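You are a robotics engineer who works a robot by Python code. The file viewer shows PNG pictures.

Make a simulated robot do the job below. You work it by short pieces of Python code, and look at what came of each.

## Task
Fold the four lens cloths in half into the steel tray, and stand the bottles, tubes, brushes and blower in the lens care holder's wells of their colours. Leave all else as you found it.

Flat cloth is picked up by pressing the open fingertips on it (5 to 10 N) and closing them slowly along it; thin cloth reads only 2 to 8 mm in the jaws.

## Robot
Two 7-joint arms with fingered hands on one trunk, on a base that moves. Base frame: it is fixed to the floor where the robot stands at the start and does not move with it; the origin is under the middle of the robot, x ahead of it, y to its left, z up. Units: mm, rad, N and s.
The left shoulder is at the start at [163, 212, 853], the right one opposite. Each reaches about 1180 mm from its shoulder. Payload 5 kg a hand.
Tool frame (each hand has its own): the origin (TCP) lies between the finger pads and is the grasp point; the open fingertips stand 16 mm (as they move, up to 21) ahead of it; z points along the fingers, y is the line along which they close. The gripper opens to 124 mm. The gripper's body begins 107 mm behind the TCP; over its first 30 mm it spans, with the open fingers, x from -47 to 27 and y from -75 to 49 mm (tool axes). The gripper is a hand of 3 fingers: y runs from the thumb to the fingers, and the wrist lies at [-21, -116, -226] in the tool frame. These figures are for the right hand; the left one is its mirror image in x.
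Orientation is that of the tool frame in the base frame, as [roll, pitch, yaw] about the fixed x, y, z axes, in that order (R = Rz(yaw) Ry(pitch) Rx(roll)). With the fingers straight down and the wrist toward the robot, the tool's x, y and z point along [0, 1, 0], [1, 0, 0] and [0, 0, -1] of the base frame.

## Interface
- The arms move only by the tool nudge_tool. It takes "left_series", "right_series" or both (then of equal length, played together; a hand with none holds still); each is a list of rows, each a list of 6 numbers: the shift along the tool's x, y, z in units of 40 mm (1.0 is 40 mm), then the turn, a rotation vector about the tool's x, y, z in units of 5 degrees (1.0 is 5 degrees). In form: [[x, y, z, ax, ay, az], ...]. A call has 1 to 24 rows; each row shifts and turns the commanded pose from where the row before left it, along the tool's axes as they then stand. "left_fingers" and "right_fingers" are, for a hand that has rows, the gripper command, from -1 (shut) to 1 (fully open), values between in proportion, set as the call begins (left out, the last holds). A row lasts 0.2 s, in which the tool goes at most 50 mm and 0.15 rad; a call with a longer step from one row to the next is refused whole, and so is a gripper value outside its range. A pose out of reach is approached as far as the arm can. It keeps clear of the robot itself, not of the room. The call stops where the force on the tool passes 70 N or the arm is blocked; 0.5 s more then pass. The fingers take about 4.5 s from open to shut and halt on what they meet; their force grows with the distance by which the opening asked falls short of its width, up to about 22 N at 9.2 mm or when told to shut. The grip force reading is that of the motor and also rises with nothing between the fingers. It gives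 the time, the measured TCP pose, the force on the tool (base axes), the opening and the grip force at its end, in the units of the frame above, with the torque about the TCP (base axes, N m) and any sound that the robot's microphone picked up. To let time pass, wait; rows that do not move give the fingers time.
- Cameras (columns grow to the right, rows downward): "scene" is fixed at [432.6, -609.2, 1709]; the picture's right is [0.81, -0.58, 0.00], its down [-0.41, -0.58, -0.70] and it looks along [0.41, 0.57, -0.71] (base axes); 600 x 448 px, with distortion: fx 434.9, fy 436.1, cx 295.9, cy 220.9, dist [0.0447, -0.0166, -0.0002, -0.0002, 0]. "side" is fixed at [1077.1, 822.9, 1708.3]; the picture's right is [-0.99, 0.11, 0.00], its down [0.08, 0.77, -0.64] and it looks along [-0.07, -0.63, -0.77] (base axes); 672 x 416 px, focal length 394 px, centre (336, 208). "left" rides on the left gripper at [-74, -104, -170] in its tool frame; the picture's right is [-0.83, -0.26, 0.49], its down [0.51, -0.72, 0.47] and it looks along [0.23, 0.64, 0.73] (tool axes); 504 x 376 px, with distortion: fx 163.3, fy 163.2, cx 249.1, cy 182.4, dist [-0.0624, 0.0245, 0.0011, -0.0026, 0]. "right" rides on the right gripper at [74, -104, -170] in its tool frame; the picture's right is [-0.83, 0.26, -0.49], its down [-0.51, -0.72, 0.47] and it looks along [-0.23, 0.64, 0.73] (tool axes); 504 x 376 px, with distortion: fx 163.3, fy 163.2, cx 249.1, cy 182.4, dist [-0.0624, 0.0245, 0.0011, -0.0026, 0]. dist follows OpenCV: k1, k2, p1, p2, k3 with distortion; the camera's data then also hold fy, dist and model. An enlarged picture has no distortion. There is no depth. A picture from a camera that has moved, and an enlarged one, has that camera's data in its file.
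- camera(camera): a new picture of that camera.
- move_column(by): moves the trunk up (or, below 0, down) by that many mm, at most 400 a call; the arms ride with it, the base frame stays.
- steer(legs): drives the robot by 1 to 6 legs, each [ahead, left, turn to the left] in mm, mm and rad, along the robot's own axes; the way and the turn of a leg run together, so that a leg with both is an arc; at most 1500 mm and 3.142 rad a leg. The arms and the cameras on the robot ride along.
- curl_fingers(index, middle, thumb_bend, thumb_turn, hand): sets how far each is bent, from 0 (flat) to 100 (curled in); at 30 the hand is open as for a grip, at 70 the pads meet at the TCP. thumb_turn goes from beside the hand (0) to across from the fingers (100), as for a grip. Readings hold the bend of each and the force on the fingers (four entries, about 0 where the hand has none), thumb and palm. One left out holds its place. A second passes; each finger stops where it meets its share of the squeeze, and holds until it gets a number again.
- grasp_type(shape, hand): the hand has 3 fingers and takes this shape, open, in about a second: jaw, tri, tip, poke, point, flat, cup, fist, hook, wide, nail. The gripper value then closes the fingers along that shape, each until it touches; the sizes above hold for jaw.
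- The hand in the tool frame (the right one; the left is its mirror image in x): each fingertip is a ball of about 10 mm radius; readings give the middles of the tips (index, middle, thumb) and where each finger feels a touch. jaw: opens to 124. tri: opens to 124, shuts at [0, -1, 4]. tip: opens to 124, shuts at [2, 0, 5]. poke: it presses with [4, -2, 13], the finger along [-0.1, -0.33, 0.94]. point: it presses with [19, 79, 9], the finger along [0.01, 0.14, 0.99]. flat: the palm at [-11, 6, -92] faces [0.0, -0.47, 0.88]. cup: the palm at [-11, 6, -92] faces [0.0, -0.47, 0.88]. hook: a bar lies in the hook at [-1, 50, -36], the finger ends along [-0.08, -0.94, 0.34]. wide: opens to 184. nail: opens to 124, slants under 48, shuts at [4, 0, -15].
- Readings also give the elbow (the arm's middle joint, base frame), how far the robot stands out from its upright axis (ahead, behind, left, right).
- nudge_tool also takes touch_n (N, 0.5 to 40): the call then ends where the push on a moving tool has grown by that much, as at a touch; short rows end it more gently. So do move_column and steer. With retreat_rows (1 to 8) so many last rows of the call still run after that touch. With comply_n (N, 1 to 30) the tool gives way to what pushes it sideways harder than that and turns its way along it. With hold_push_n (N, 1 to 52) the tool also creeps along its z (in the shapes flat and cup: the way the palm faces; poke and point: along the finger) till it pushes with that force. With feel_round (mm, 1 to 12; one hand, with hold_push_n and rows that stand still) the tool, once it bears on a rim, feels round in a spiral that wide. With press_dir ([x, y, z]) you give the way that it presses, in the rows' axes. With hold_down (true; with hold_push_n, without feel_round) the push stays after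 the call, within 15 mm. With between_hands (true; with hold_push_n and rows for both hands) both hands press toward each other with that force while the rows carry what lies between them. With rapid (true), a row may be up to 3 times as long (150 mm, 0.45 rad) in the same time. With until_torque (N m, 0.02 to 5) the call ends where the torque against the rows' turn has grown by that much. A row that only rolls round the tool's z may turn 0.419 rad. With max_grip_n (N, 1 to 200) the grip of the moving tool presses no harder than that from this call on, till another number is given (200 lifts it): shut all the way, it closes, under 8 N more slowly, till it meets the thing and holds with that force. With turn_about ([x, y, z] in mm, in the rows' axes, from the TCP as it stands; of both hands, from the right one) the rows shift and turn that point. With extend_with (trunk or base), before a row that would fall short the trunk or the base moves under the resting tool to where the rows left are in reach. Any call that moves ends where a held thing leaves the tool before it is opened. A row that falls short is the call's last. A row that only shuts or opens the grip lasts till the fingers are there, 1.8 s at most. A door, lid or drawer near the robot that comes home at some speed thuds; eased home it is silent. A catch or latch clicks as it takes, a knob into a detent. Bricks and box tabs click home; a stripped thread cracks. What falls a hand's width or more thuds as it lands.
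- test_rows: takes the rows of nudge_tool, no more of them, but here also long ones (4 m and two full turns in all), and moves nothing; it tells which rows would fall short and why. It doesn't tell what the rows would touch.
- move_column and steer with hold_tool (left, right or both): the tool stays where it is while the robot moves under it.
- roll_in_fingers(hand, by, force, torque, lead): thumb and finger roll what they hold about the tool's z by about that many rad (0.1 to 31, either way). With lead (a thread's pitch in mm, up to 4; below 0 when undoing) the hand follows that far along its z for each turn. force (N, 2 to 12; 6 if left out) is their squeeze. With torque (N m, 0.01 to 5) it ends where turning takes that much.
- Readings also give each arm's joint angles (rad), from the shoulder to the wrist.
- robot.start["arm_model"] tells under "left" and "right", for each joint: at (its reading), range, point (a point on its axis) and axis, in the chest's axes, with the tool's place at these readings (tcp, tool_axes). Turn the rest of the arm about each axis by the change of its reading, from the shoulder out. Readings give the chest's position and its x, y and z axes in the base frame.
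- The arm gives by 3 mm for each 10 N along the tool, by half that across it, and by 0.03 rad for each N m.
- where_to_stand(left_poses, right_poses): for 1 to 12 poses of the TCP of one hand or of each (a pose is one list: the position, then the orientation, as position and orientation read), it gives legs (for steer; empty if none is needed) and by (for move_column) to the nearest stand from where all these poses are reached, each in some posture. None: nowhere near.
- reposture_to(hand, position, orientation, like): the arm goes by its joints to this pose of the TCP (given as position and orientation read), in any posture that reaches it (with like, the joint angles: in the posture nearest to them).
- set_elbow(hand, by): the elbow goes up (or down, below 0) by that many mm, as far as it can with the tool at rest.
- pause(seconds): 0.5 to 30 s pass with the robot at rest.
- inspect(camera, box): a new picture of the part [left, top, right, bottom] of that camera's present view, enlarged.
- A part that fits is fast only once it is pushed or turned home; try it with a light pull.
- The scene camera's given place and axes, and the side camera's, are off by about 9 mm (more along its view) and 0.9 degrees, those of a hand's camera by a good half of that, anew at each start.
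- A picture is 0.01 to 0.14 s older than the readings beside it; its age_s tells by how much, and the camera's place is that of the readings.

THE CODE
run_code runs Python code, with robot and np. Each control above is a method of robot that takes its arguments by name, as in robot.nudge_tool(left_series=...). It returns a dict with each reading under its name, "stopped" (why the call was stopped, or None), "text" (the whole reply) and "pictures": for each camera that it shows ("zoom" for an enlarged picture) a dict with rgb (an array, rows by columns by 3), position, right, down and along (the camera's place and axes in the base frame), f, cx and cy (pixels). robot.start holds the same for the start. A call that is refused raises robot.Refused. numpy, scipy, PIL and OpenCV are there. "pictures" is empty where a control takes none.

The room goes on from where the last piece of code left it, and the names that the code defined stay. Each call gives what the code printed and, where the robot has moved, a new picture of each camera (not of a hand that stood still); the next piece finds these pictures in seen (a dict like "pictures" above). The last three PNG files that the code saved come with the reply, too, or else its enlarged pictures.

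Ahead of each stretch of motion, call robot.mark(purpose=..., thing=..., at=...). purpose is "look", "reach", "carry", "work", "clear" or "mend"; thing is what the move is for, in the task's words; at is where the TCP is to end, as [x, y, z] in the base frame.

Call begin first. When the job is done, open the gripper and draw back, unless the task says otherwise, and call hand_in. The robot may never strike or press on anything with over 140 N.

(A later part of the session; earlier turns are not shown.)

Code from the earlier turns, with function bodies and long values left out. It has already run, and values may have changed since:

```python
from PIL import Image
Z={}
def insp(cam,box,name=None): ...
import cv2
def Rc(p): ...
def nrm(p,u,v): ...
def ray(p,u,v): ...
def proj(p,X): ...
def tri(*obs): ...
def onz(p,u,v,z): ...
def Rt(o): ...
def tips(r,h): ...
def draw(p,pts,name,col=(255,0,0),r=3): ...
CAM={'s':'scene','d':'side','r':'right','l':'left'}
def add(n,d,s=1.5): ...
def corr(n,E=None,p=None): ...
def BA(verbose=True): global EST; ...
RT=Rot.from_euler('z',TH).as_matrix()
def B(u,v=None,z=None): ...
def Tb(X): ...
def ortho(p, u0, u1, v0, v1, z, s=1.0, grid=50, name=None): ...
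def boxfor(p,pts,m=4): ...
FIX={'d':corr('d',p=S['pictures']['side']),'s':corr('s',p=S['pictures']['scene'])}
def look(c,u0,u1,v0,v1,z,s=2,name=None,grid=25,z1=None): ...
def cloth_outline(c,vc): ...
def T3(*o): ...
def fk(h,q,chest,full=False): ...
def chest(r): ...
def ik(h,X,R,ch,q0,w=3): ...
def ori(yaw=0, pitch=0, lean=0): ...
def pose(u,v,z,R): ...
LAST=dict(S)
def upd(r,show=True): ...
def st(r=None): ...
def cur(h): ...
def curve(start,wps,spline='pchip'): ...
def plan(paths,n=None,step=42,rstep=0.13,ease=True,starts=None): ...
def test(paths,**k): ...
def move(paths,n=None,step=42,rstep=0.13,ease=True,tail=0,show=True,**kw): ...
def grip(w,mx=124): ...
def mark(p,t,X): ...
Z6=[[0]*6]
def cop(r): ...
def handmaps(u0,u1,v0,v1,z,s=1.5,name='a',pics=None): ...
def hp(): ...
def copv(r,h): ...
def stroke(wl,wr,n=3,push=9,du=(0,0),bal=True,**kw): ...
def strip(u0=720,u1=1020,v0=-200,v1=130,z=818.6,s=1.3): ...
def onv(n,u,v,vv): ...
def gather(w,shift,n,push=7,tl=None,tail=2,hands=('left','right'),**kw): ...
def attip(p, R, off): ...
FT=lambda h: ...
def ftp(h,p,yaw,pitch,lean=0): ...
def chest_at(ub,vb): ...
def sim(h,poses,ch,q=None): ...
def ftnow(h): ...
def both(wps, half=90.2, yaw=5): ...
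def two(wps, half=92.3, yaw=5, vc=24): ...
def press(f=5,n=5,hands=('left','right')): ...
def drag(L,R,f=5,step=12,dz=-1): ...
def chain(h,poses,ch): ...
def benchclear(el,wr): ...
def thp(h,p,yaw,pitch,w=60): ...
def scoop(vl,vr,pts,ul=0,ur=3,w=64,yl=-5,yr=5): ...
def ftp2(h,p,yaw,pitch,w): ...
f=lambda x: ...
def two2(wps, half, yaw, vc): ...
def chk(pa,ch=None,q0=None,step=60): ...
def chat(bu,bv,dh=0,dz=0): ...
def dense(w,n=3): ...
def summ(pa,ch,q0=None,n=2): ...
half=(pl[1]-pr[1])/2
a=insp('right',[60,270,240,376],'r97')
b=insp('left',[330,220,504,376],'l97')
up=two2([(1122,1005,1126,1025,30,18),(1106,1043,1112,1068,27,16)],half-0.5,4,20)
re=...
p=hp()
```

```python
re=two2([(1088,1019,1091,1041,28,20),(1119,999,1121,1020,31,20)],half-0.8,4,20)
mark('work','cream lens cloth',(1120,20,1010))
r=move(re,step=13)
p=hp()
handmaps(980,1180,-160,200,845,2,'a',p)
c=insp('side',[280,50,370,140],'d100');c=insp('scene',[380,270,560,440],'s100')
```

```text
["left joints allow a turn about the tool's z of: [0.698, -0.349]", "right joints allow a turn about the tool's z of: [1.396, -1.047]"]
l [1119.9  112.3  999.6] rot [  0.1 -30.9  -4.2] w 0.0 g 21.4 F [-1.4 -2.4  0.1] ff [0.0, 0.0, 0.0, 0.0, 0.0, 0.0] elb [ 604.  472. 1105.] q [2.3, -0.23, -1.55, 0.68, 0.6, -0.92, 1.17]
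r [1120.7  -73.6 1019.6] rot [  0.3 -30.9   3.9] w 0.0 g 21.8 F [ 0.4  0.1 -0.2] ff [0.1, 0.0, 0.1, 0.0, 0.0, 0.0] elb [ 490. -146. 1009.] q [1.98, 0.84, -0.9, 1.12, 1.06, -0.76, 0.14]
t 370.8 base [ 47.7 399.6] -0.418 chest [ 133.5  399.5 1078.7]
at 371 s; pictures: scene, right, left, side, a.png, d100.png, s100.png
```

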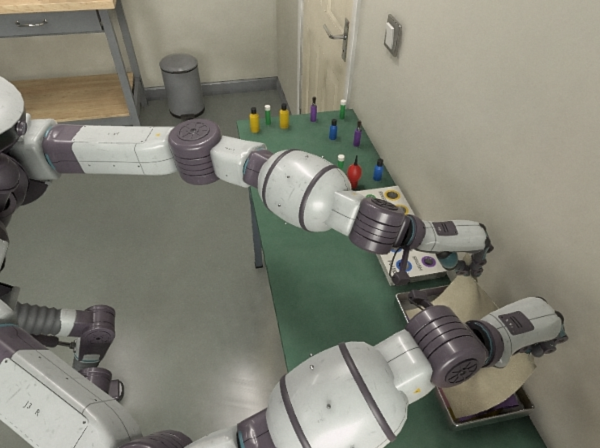

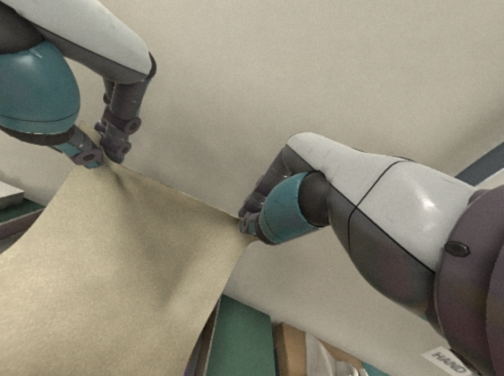

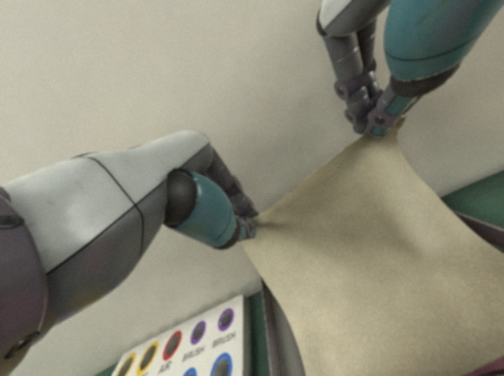

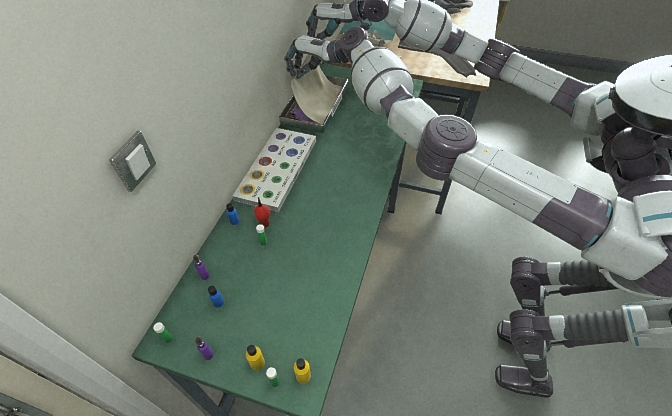

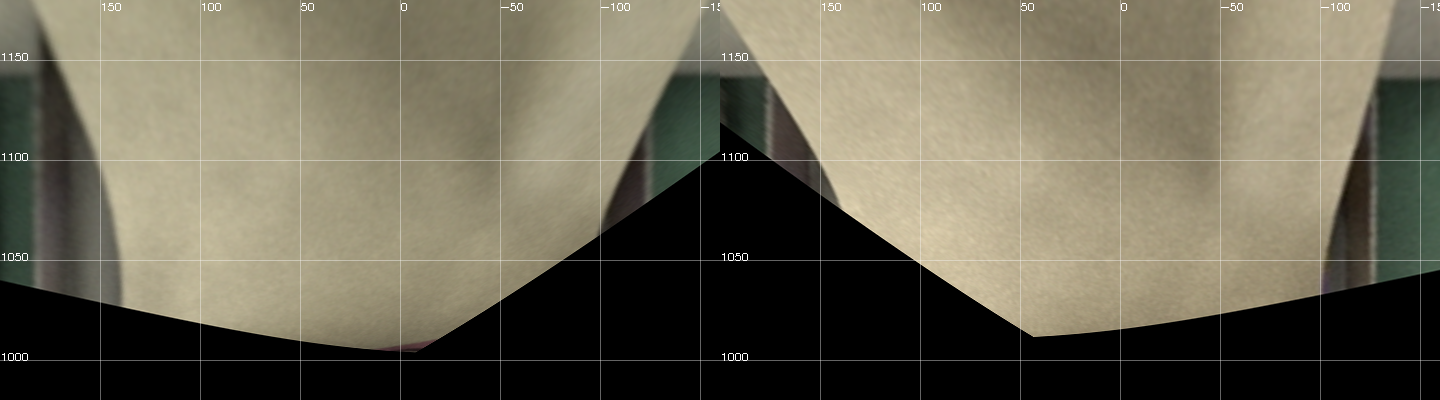

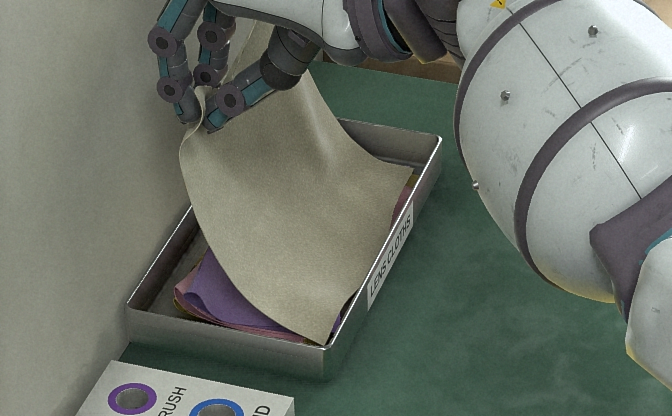

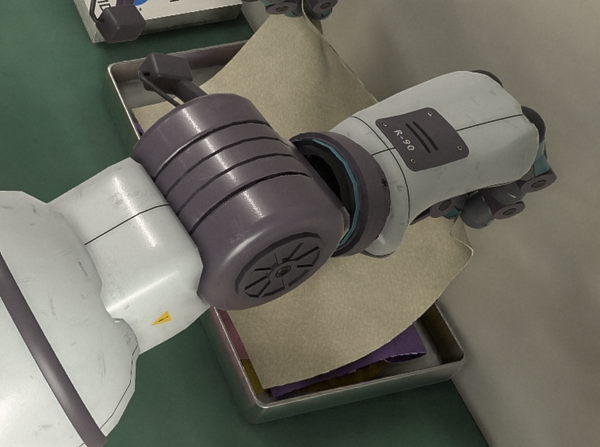

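```python
re=two2([(1132,995,1132,1014,32,20),(1135,950,1136,968,33,20),(1129,930,1130,944,32,20),(1108,905,1103,911,28,20),(1087,883,1080,885,22,20),(1068,865,1058,865,17,20)],half-0.8,4,20)
mark('work','cream lens cloth',(1063,20,865))
r=move(re,step=13)
p=hp()
handmaps(980,1180,-160,200,845,2,'a',p)
c=insp('side',[270,60,360,140],'d101');c=insp('scene',[380,270,560,440],'s101')
```

```text
["left joints allow a turn about the tool's z of: [1.047, -0.524]", "right joints allow a turn about the tool's z of: [0.873, -1.222]"]
l [1067.8  113.6  865. ] rot [  0.1 -17.1  -4.1] w 0.0 g 22.0 F [-0.6 -1.4  0. ] ff [0.0, 0.0, 0.1, 0.0, 0.1, 0.0] elb [ 611.  489. 1053.] q [2.19, -0.19, -1.57, 0.78, 0.71, -1.03, 1.14]
r [1058.5  -72.9  865.6] rot [ -0.1 -17.1   3.7] w 0.0 g 22.3 F [0.3 0.3 0.2] ff [0.1, 0.0, 0.0, 0.1, 0.0, 0.1] elb [ 452. -173.  968.] q [1.83, 0.92, -0.96, 1.25, 1.07, -0.84, 0.22]
t 375.3 base [ 47.7 399.6] -0.418 chest [ 133.5  399.6 1078.5]
at 375 s; pictures: scene, right, left, side, a.png, d101.png, s101.png
```

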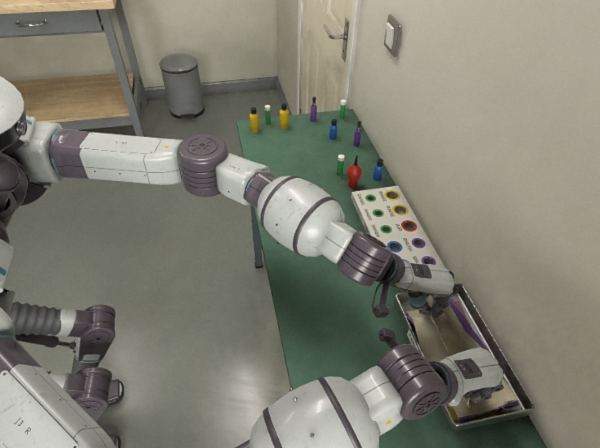

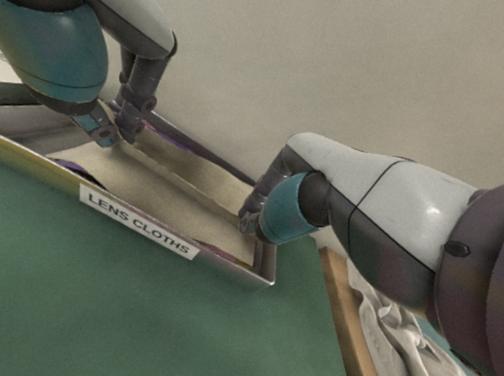

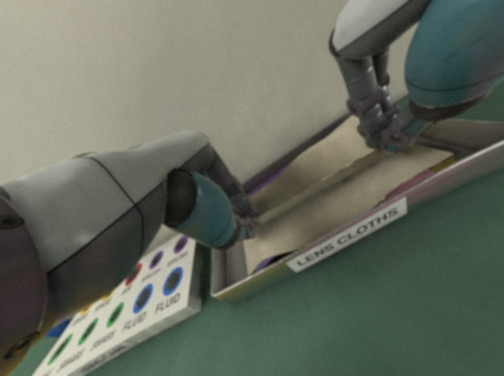

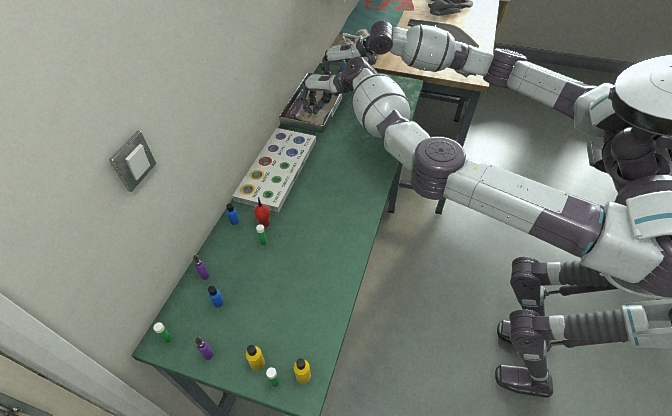

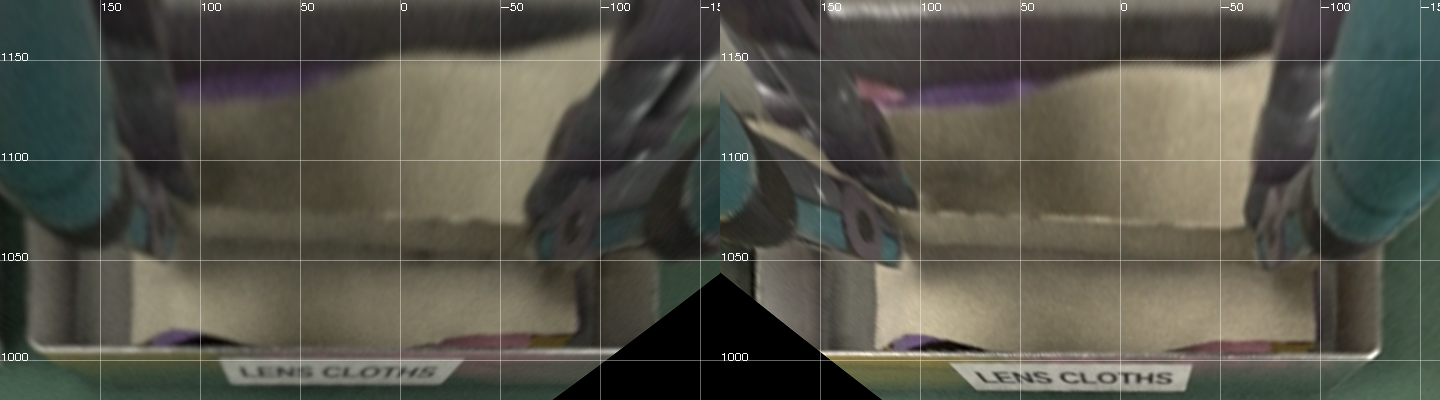

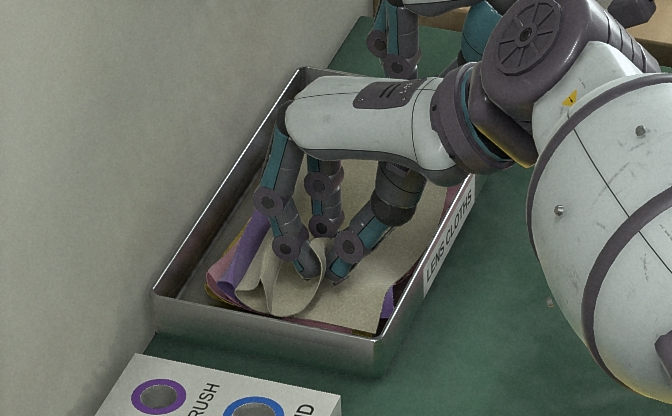

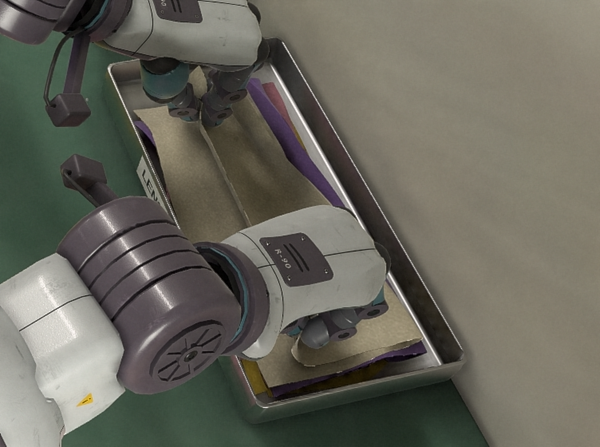

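```python
mark('work','cream lens cloth',(1044,19,865))
r=move(two2([(1050,865,1037,866,16,19)],half-0.8,4,23),n=4,show=False)
mark('clear','cream lens cloth',(985,19,915))
r=upd(robot.nudge_tool(left_series=Z6*4,right_series=Z6*4,left_fingers=grip(18),right_fingers=grip(18)),False)
r=move(two2([(1041,874,1029,875,14,19),(1021,888,1012,889,11,19),(985,920,980,920,8,19)],half-0.5,4,23),step=13)
p=hp()
handmaps(980,1180,-160,200,848,2,'a',p)
c=insp('side',[270,60,360,140],'d102');c=insp('scene',[380,270,560,440],'s102')
```

```text
["left joints allow a turn about the tool's z of: [1.571, -0.698]", "right joints allow a turn about the tool's z of: [0.873, -1.571]"]
l [985.6 112.7 920.1] rot [-0.5 -8.  -4. ] w 18.6 g 0.0 F [-0.4  0.1 -0.3] ff [0.1, 0.1, 0.1, 0.0, 0.1, 0.0] elb [ 619.  527. 1091.] q [2.26, -0.11, -1.5, 1.02, 0.88, -1.27, 1.14]
r [979.7 -74.2 920. ] rot [-0.1 -8.1  4.2] w 17.5 g 0.1 F [ 0.1 -0.2  0.1] ff [0.1, 0.0, 0.0, 0.0, 0.0, 0.0] elb [ 422. -203. 1001.] q [1.9, 1.03, -0.96, 1.42, 1.16, -1.11, 0.26]
t 380.7 base [ 47.7 399.6] -0.418 chest [ 133.7  399.5 1078.3]
at 381 s; pictures: scene, right, left, side, a.png, d102.png, s102.png
```

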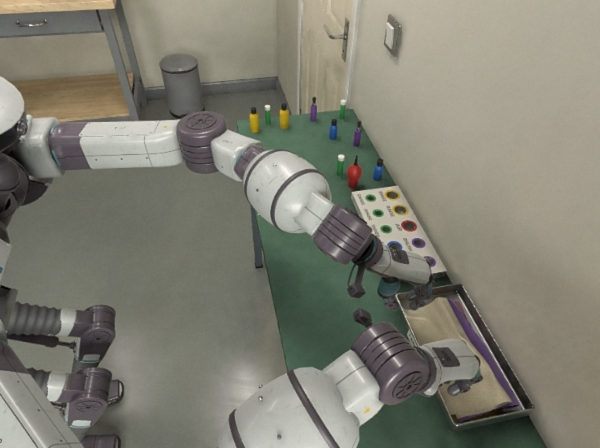

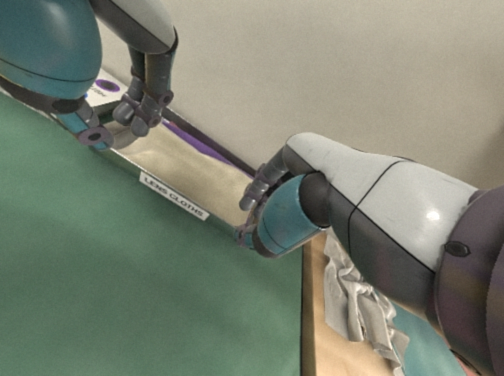

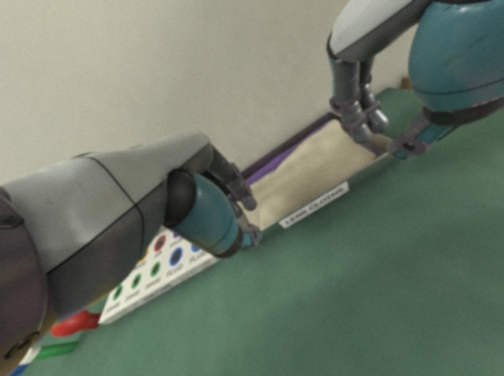

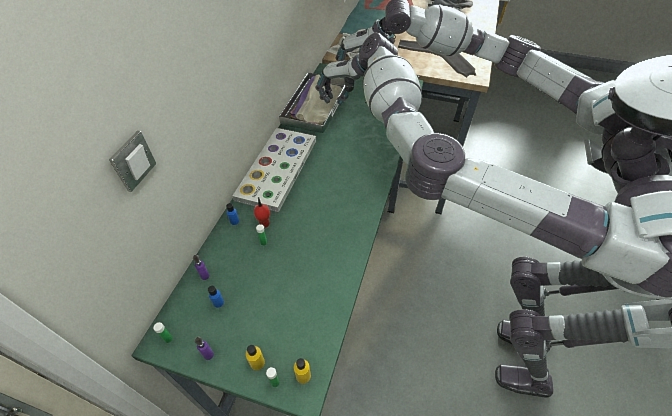

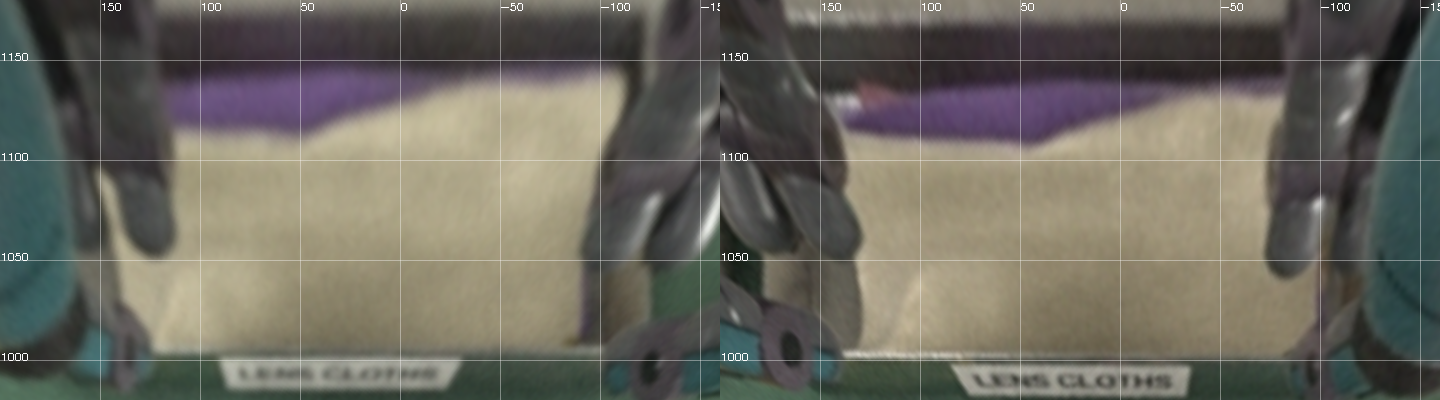

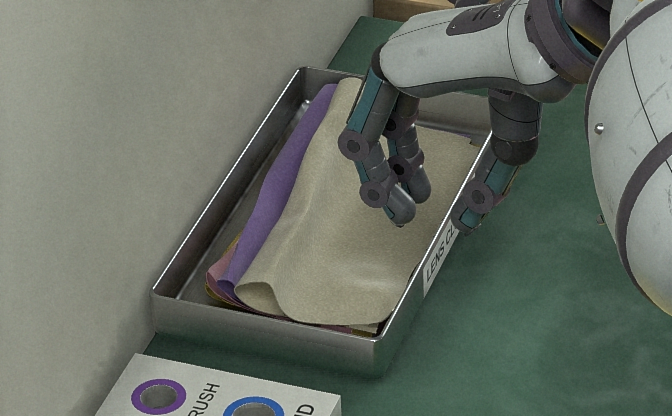

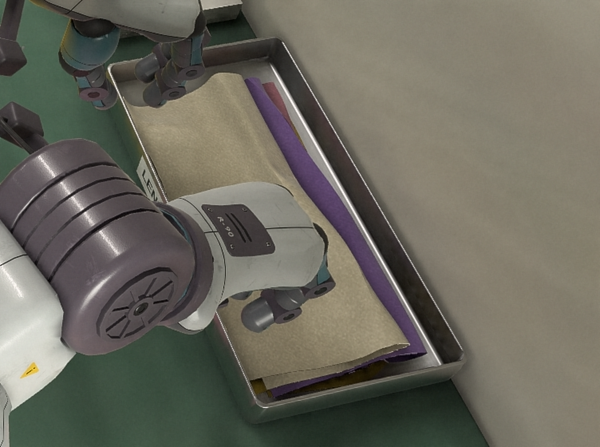

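```python
a=insp('side',[285,95,335,135],'d103');b=insp('scene',[395,280,475,345],'s103');c=insp('scene',[435,375,535,435],'s104')
d=insp('left',[230,150,390,250],'l103');e=insp('right',[100,120,260,240],'r103')
g=lambda x,h=416:np.array(Image.fromarray(x['rgb']).resize((int(x['rgb'].shape[1]*h/x['rgb'].shape[0]),h)))
Image.fromarray(np.hstack([g(a),g(b)])).save('a.png');Image.fromarray(np.hstack([g(c),g(d),g(e)])).save('b.png')
```

```text
at 381 s; pictures: r103.png, a.png, b.png
```

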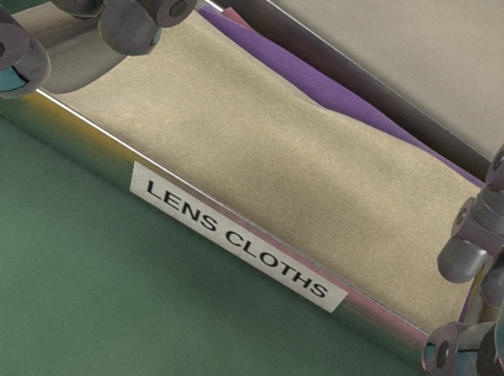

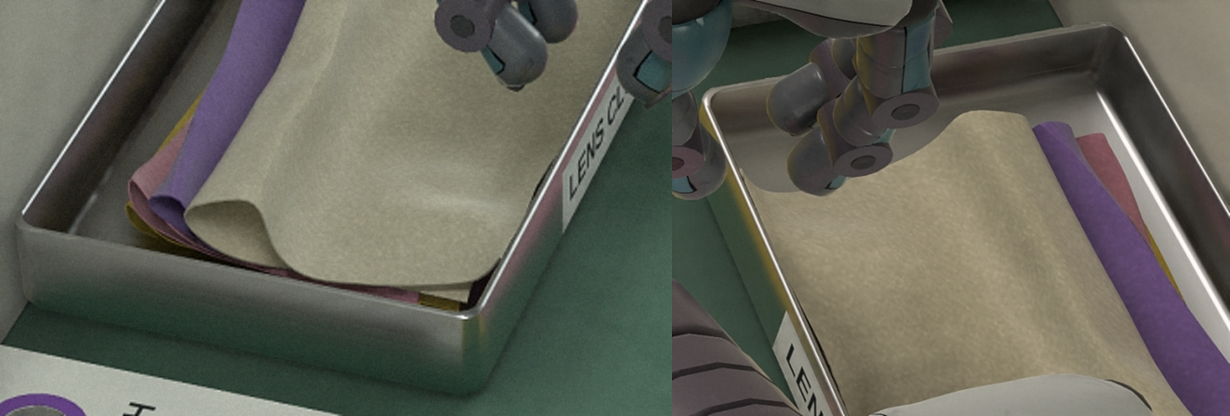

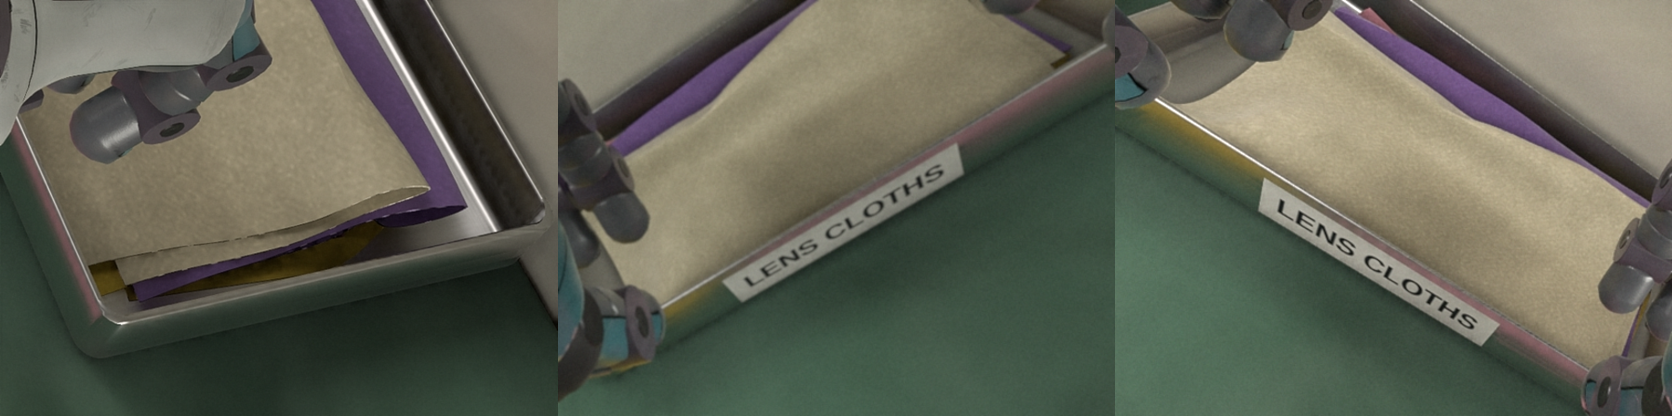

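```python
print(Z['d103']['rgb'].shape,Z['s103']['rgb'].shape,Z['s104']['rgb'].shape)
k=448/416
print('loop top L',T3(('d103',240,201),('s103',(995-672)*k,111*k)))
for z in (840,850,860,870):
    print(z,np.round(Tb(onz(corr('d103'),240,201,z))),np.round(Tb(onz(corr('d103'),187,210,z))),np.round(Tb(onz(corr('s104'),428*k,188*k,z))))
p,a=look('d',1000,1180,210,565,841,4,'a',grid=10)
```

```text
(416, 672, 3) (447, 600, 3) (447, 600, 3)
loop top L (array([1106.9,  140.7,  855.4]), [2.6, 2.6])
840 [1112.  123.  840.] [1128.  133.  840.] [1145. -104.  840.]
850 [1107.  136.  850.] [1122.  146.  850.] [1139. -107.  850.]
860 [1101.  148.  860.] [1117.  158.  860.] [1133. -110.  860.]
870 [1096.  160.  870.] [1111.  170.  870.] [1127. -113.  870.]
at 381 s; pictures: a.png
```

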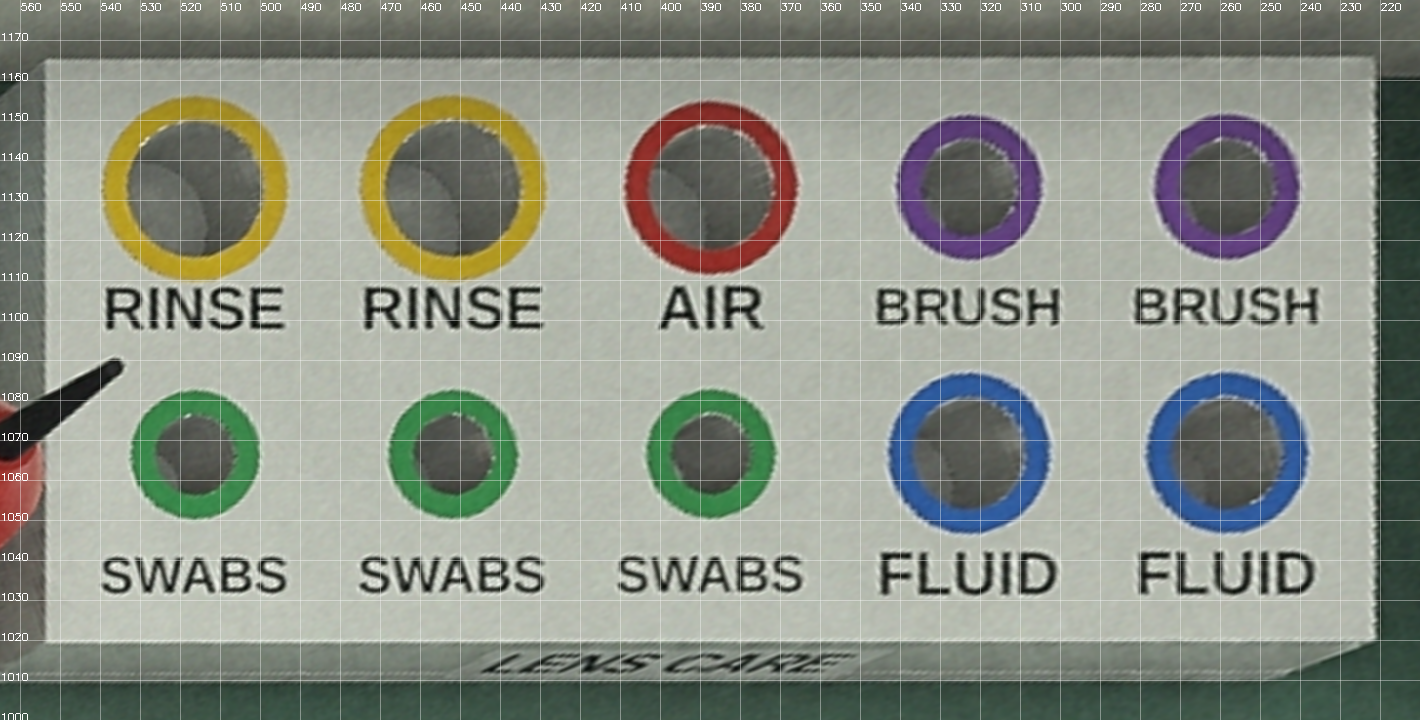

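```python
IT={'Y1':(785.1,966.3,906),'Y2':(892.4,970.7,905),'Ga':(838.2,996.5,890),'Gb':(1112.4,981.9,889),'Gc':(1014.8,668.4,889),'Ba':(1046.5,865.9,890),'Bb':(1125.9,624.3,889),'Pa':(1004.2,986.6,915),'Pb':(1114.3,809.9,913),'R':(1039.5,606.2,932)}
WL={'G1':(1065.7,517.1),'G2':(1065.8,452.4),'G3':(1065.6,387.8),'B1':(1065.9,322.9),'B2':(1065.6,258.3),'Y1':(1132.2,516.9),'Y2':(1132.1,452.1),'R':(1132.0,387.7),'P1':(1132.2,322.8),'P2':(1132.1,258.4)}
def vplane(p,c,z0,z1,hw=30,s=5,grid=10):
    # picture resampled on the vertical plane through c (u,v) that faces the camera
    cp=Tb(p['position']);d=np.array([c[0]-cp[0],c[1]-cp[1],0.]);d/=np.linalg.norm(d);rt=np.array([d[1],-d[0],0])
    xs=np.arange(-hw,hw,1/s);zs=np.arange(z1,z0,-1/s);Xg,Zg=np.meshgrid(xs,zs)
    X=np.stack([c[0]+Xg*rt[0],c[1]+Xg*rt[1],Zg],-1).reshape(-1,3)@RT.T
    q=proj(p,X).reshape(Xg.shape+(2,)).astype(np.float32)
    im=cv2.remap(np.ascontiguousarray(p['rgb']),q[...,0],q[...,1],cv2.INTER_CUBIC)
    if grid:
        for z in np.arange(np.ceil(z0/grid)*grid,z1,grid):
            y=int((z1-z)*s);im[y:y+1]=(im[y:y+1]*.7+70).astype(np.uint8);cv2.putText(im,str(int(z)),(0,y),0,.35,(255,255,255))
        for x in np.arange(-hw//grid*grid+grid,hw,grid):
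            xx=int((x+hw)*s);im[:,xx:xx+1]=(im[:,xx:xx+1]*.7+70).astype(np.uint8)
    return im,rt
def zoomon(c,u,v,z0,z1,hw=30,name=None):
    pts=[B(u+a,v+b,zz) for a in(-hw,hw) for b in(-hw,hw) for zz in (z0,z1)]
    return corr(c,p=insp(CAM[c],boxfor(FIX[c],pts),name))
ims=[vplane(zoomon('s',*IT[k][:2],810,940),IT[k],800,945,30,5)[0] for k in('Y1','Gc','Ba','Pb','R')]
Image.fromarray(np.hstack(ims)).save('a.png')
ims=[vplane(zoomon('d',*IT[k][:2],810,940),IT[k],790,965,30,5)[0] for k in('Y1','Gc','Ba','Pb','R')]
Image.fromarray(np.hstack(ims)).save('b.png')
```

```text
at 381 s; pictures: a.png, b.png
```

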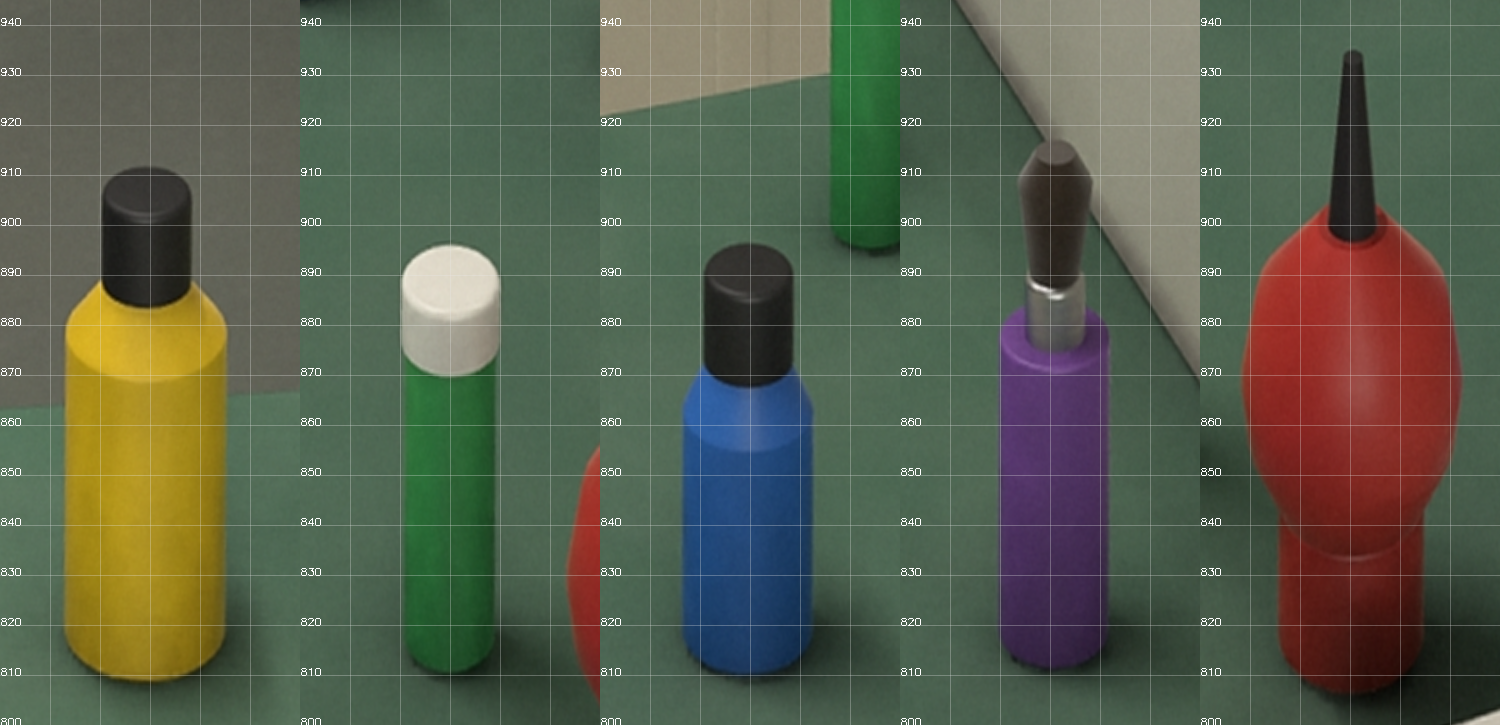

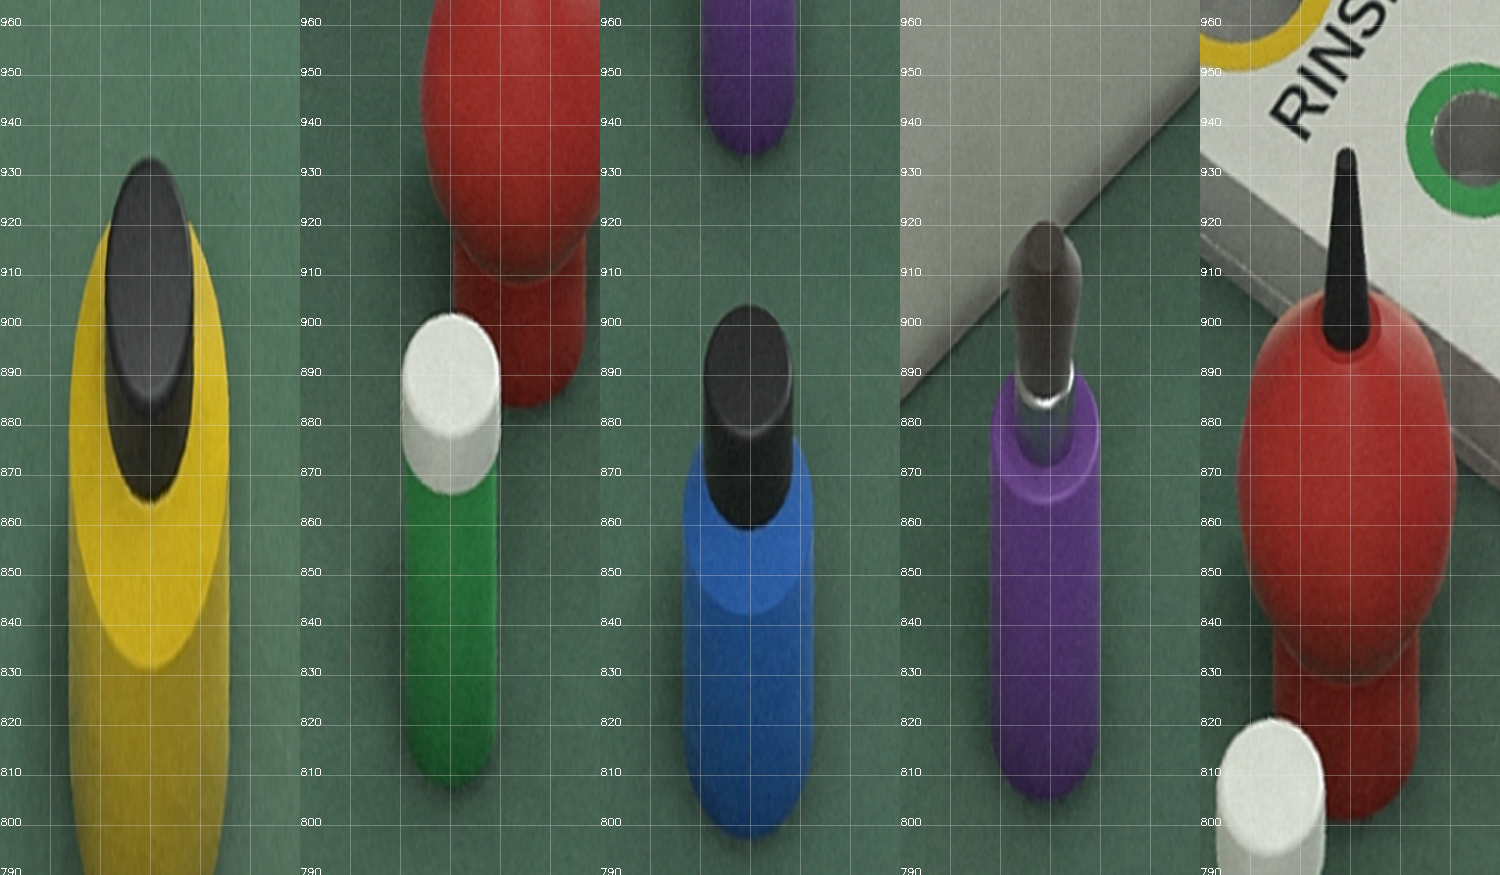

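```python
X,R=cur('left');print(X, LAST['left_bend'],np.round((np.array(LAST['left_fingertips'])-B(X))@R))
def boxaround(c,pts): return boxfor(FIX[c],pts)
pts=[B(X)+R@np.array([x,y,z]) for x in(-90,50) for y in(-160,70) for z in(-260,20)]
insp('side',boxaround('d',pts),'d105');insp('scene',boxaround('s',pts),'s105')
insp('right',[0,0,220,170],'r105')
for n in('d105','s105','r105'):
    im=Z[n]['rgb'];Image.fromarray(im).resize((im.shape[1]*2,im.shape[0]*2),Image.LANCZOS).save(n+'.png')
```

```text
[985.6 112.7 920.1] [65.0, 64.0, 64.0, 100.0] [[ -162. -1109.   770.]
 [ -149. -1088.   773.]
 [ -192. -1084.   774.]]
at 381 s; pictures: d105.png, s105.png, r105.png
```

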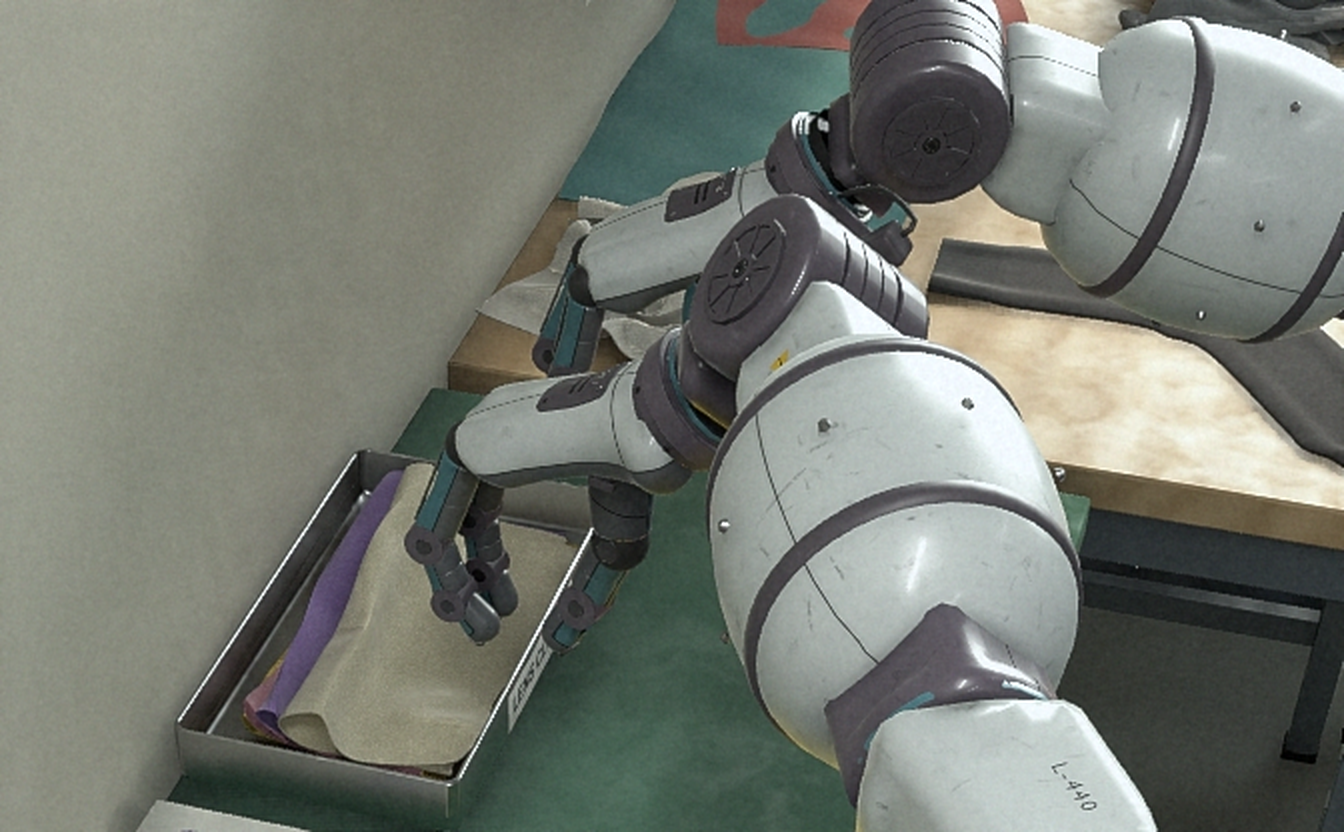

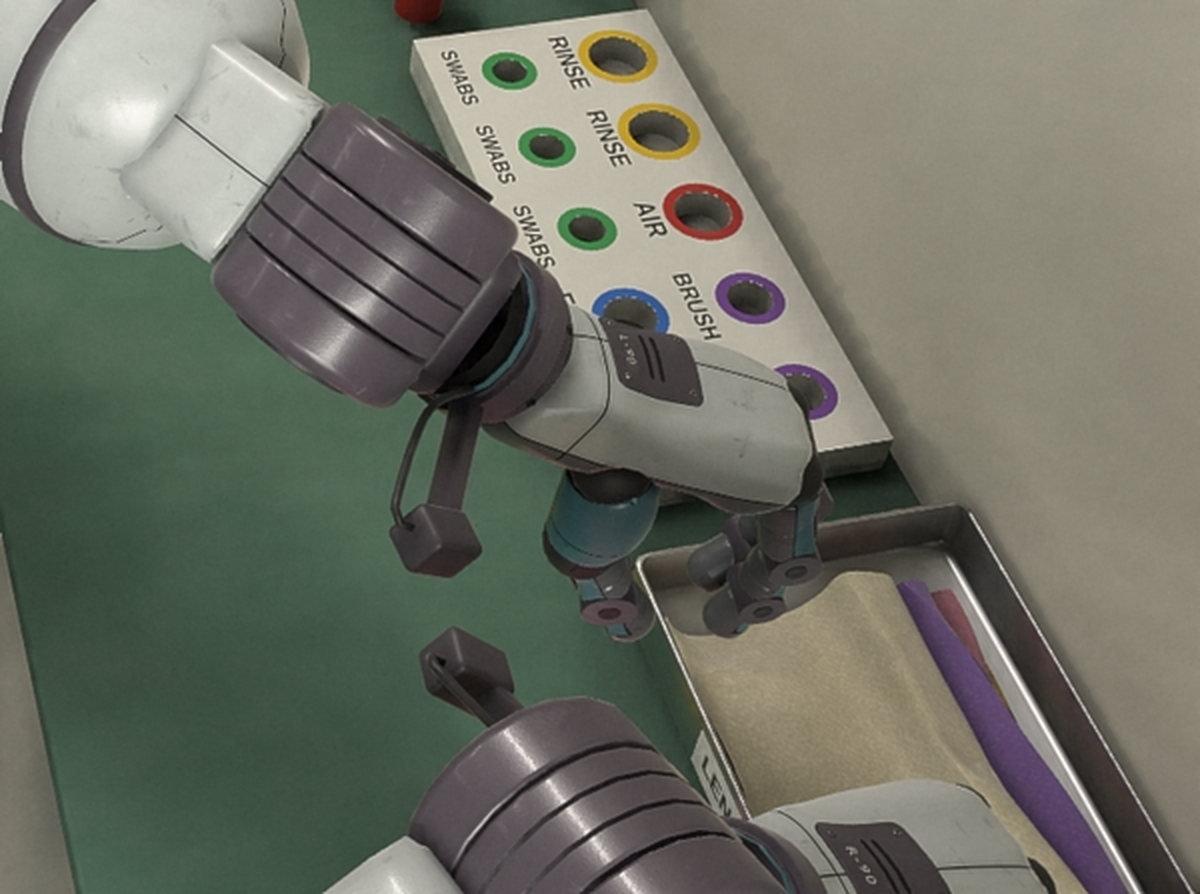

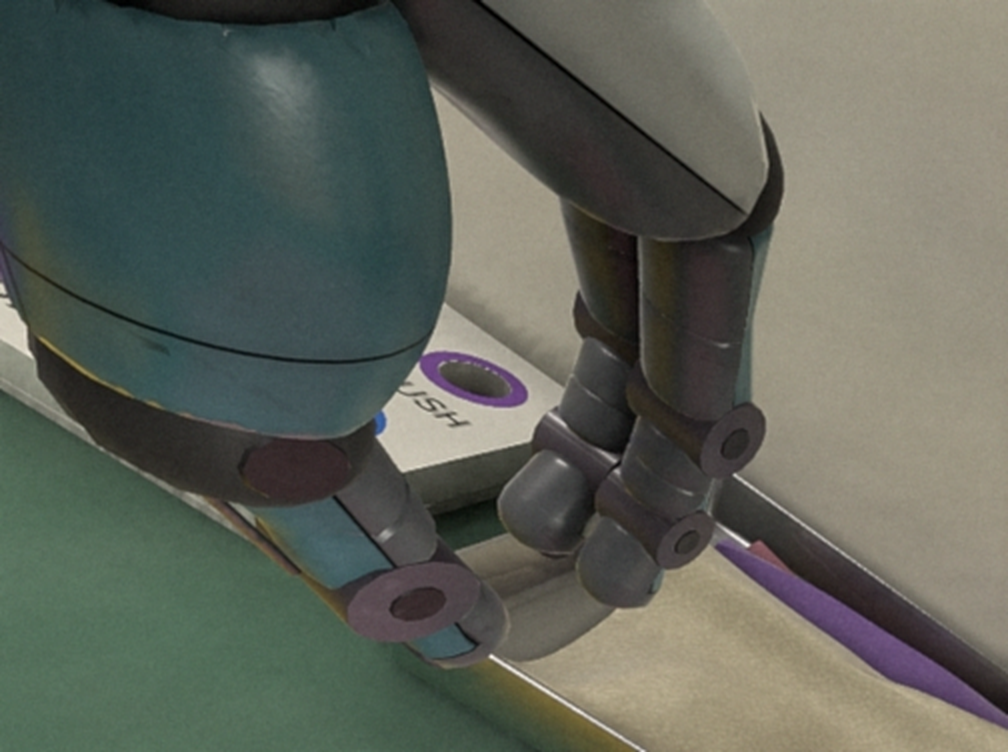

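```python
print(LAST['left_fingertips'])
tf=lambda P:np.round(R.T@B(np.array(P)-X))
for n,(a,b) in {'iPIP':((795,572),(735,440)),'iDIP':((763,610),(686,541)),'tIP':((607,612),(415,603)),'iMCP':((805,470),(755,175))}.items():
    P_,e=T3(('s105',a[0]/2,a[1]/2),('r105',b[0]/2,b[1]/2));print(n,tf(P_),e)
def onx(n,u,v,x):
    o,d=ray(corr(n),u/2,v/2);o=R.T@(o-B(X));d=R.T@d;return np.round(o+d*(x-o[0])/d[0])
for n,(u,v,x) in {'mPIP':(421,546,27),'mDIP':(447,606,27),'mMCP':(464,442,16),'tIP':(575,607,12),'tMCP':(620,548,0),'palm':(560,470,25),'back':(570,380,10),'wrist':(740,265,75)}.items(): print(n,onx('d105',u,v,x))
P_,e=T3(('s105',607/2,612/2),('r105',415/2,603/2))
_,_,pts=fk('left',np.array(LAST['left_joint angles']),chest(LAST),True);print([tf(Tb(p)) for p in pts[3:]])
```

```text
[[-7.9, 17.9, 4.9], [16.4, 19.1, 4.7], [-0.2, -20.5, 4.3]]
iPIP [-24.  46. -33.] [1.4, 1.4]
iDIP [-17.  38.   4.] [0.7, 0.7]
tIP [ -2. -25.   5.] [2.2, 2.2]
iMCP [-19.  47. -93.] [0.0, 0.0]
mPIP [ 27.  56. -45.]
mDIP [ 27.  38. -14.]
mMCP [  16.   43. -105.]
tIP [ 12. -27. -29.]
tMCP [  0. -42. -65.]
palm [  25.  -12. -115.]
back [  10.   -5. -154.]
wrist [  75.  -91. -278.]
[array([ 386., -367., -227.]), array([ 281., -265., -223.]), array([  20., -116., -224.]), array([  21.,  -83., -180.])]
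at 381 s; pictures: none, as the robot has not moved
```

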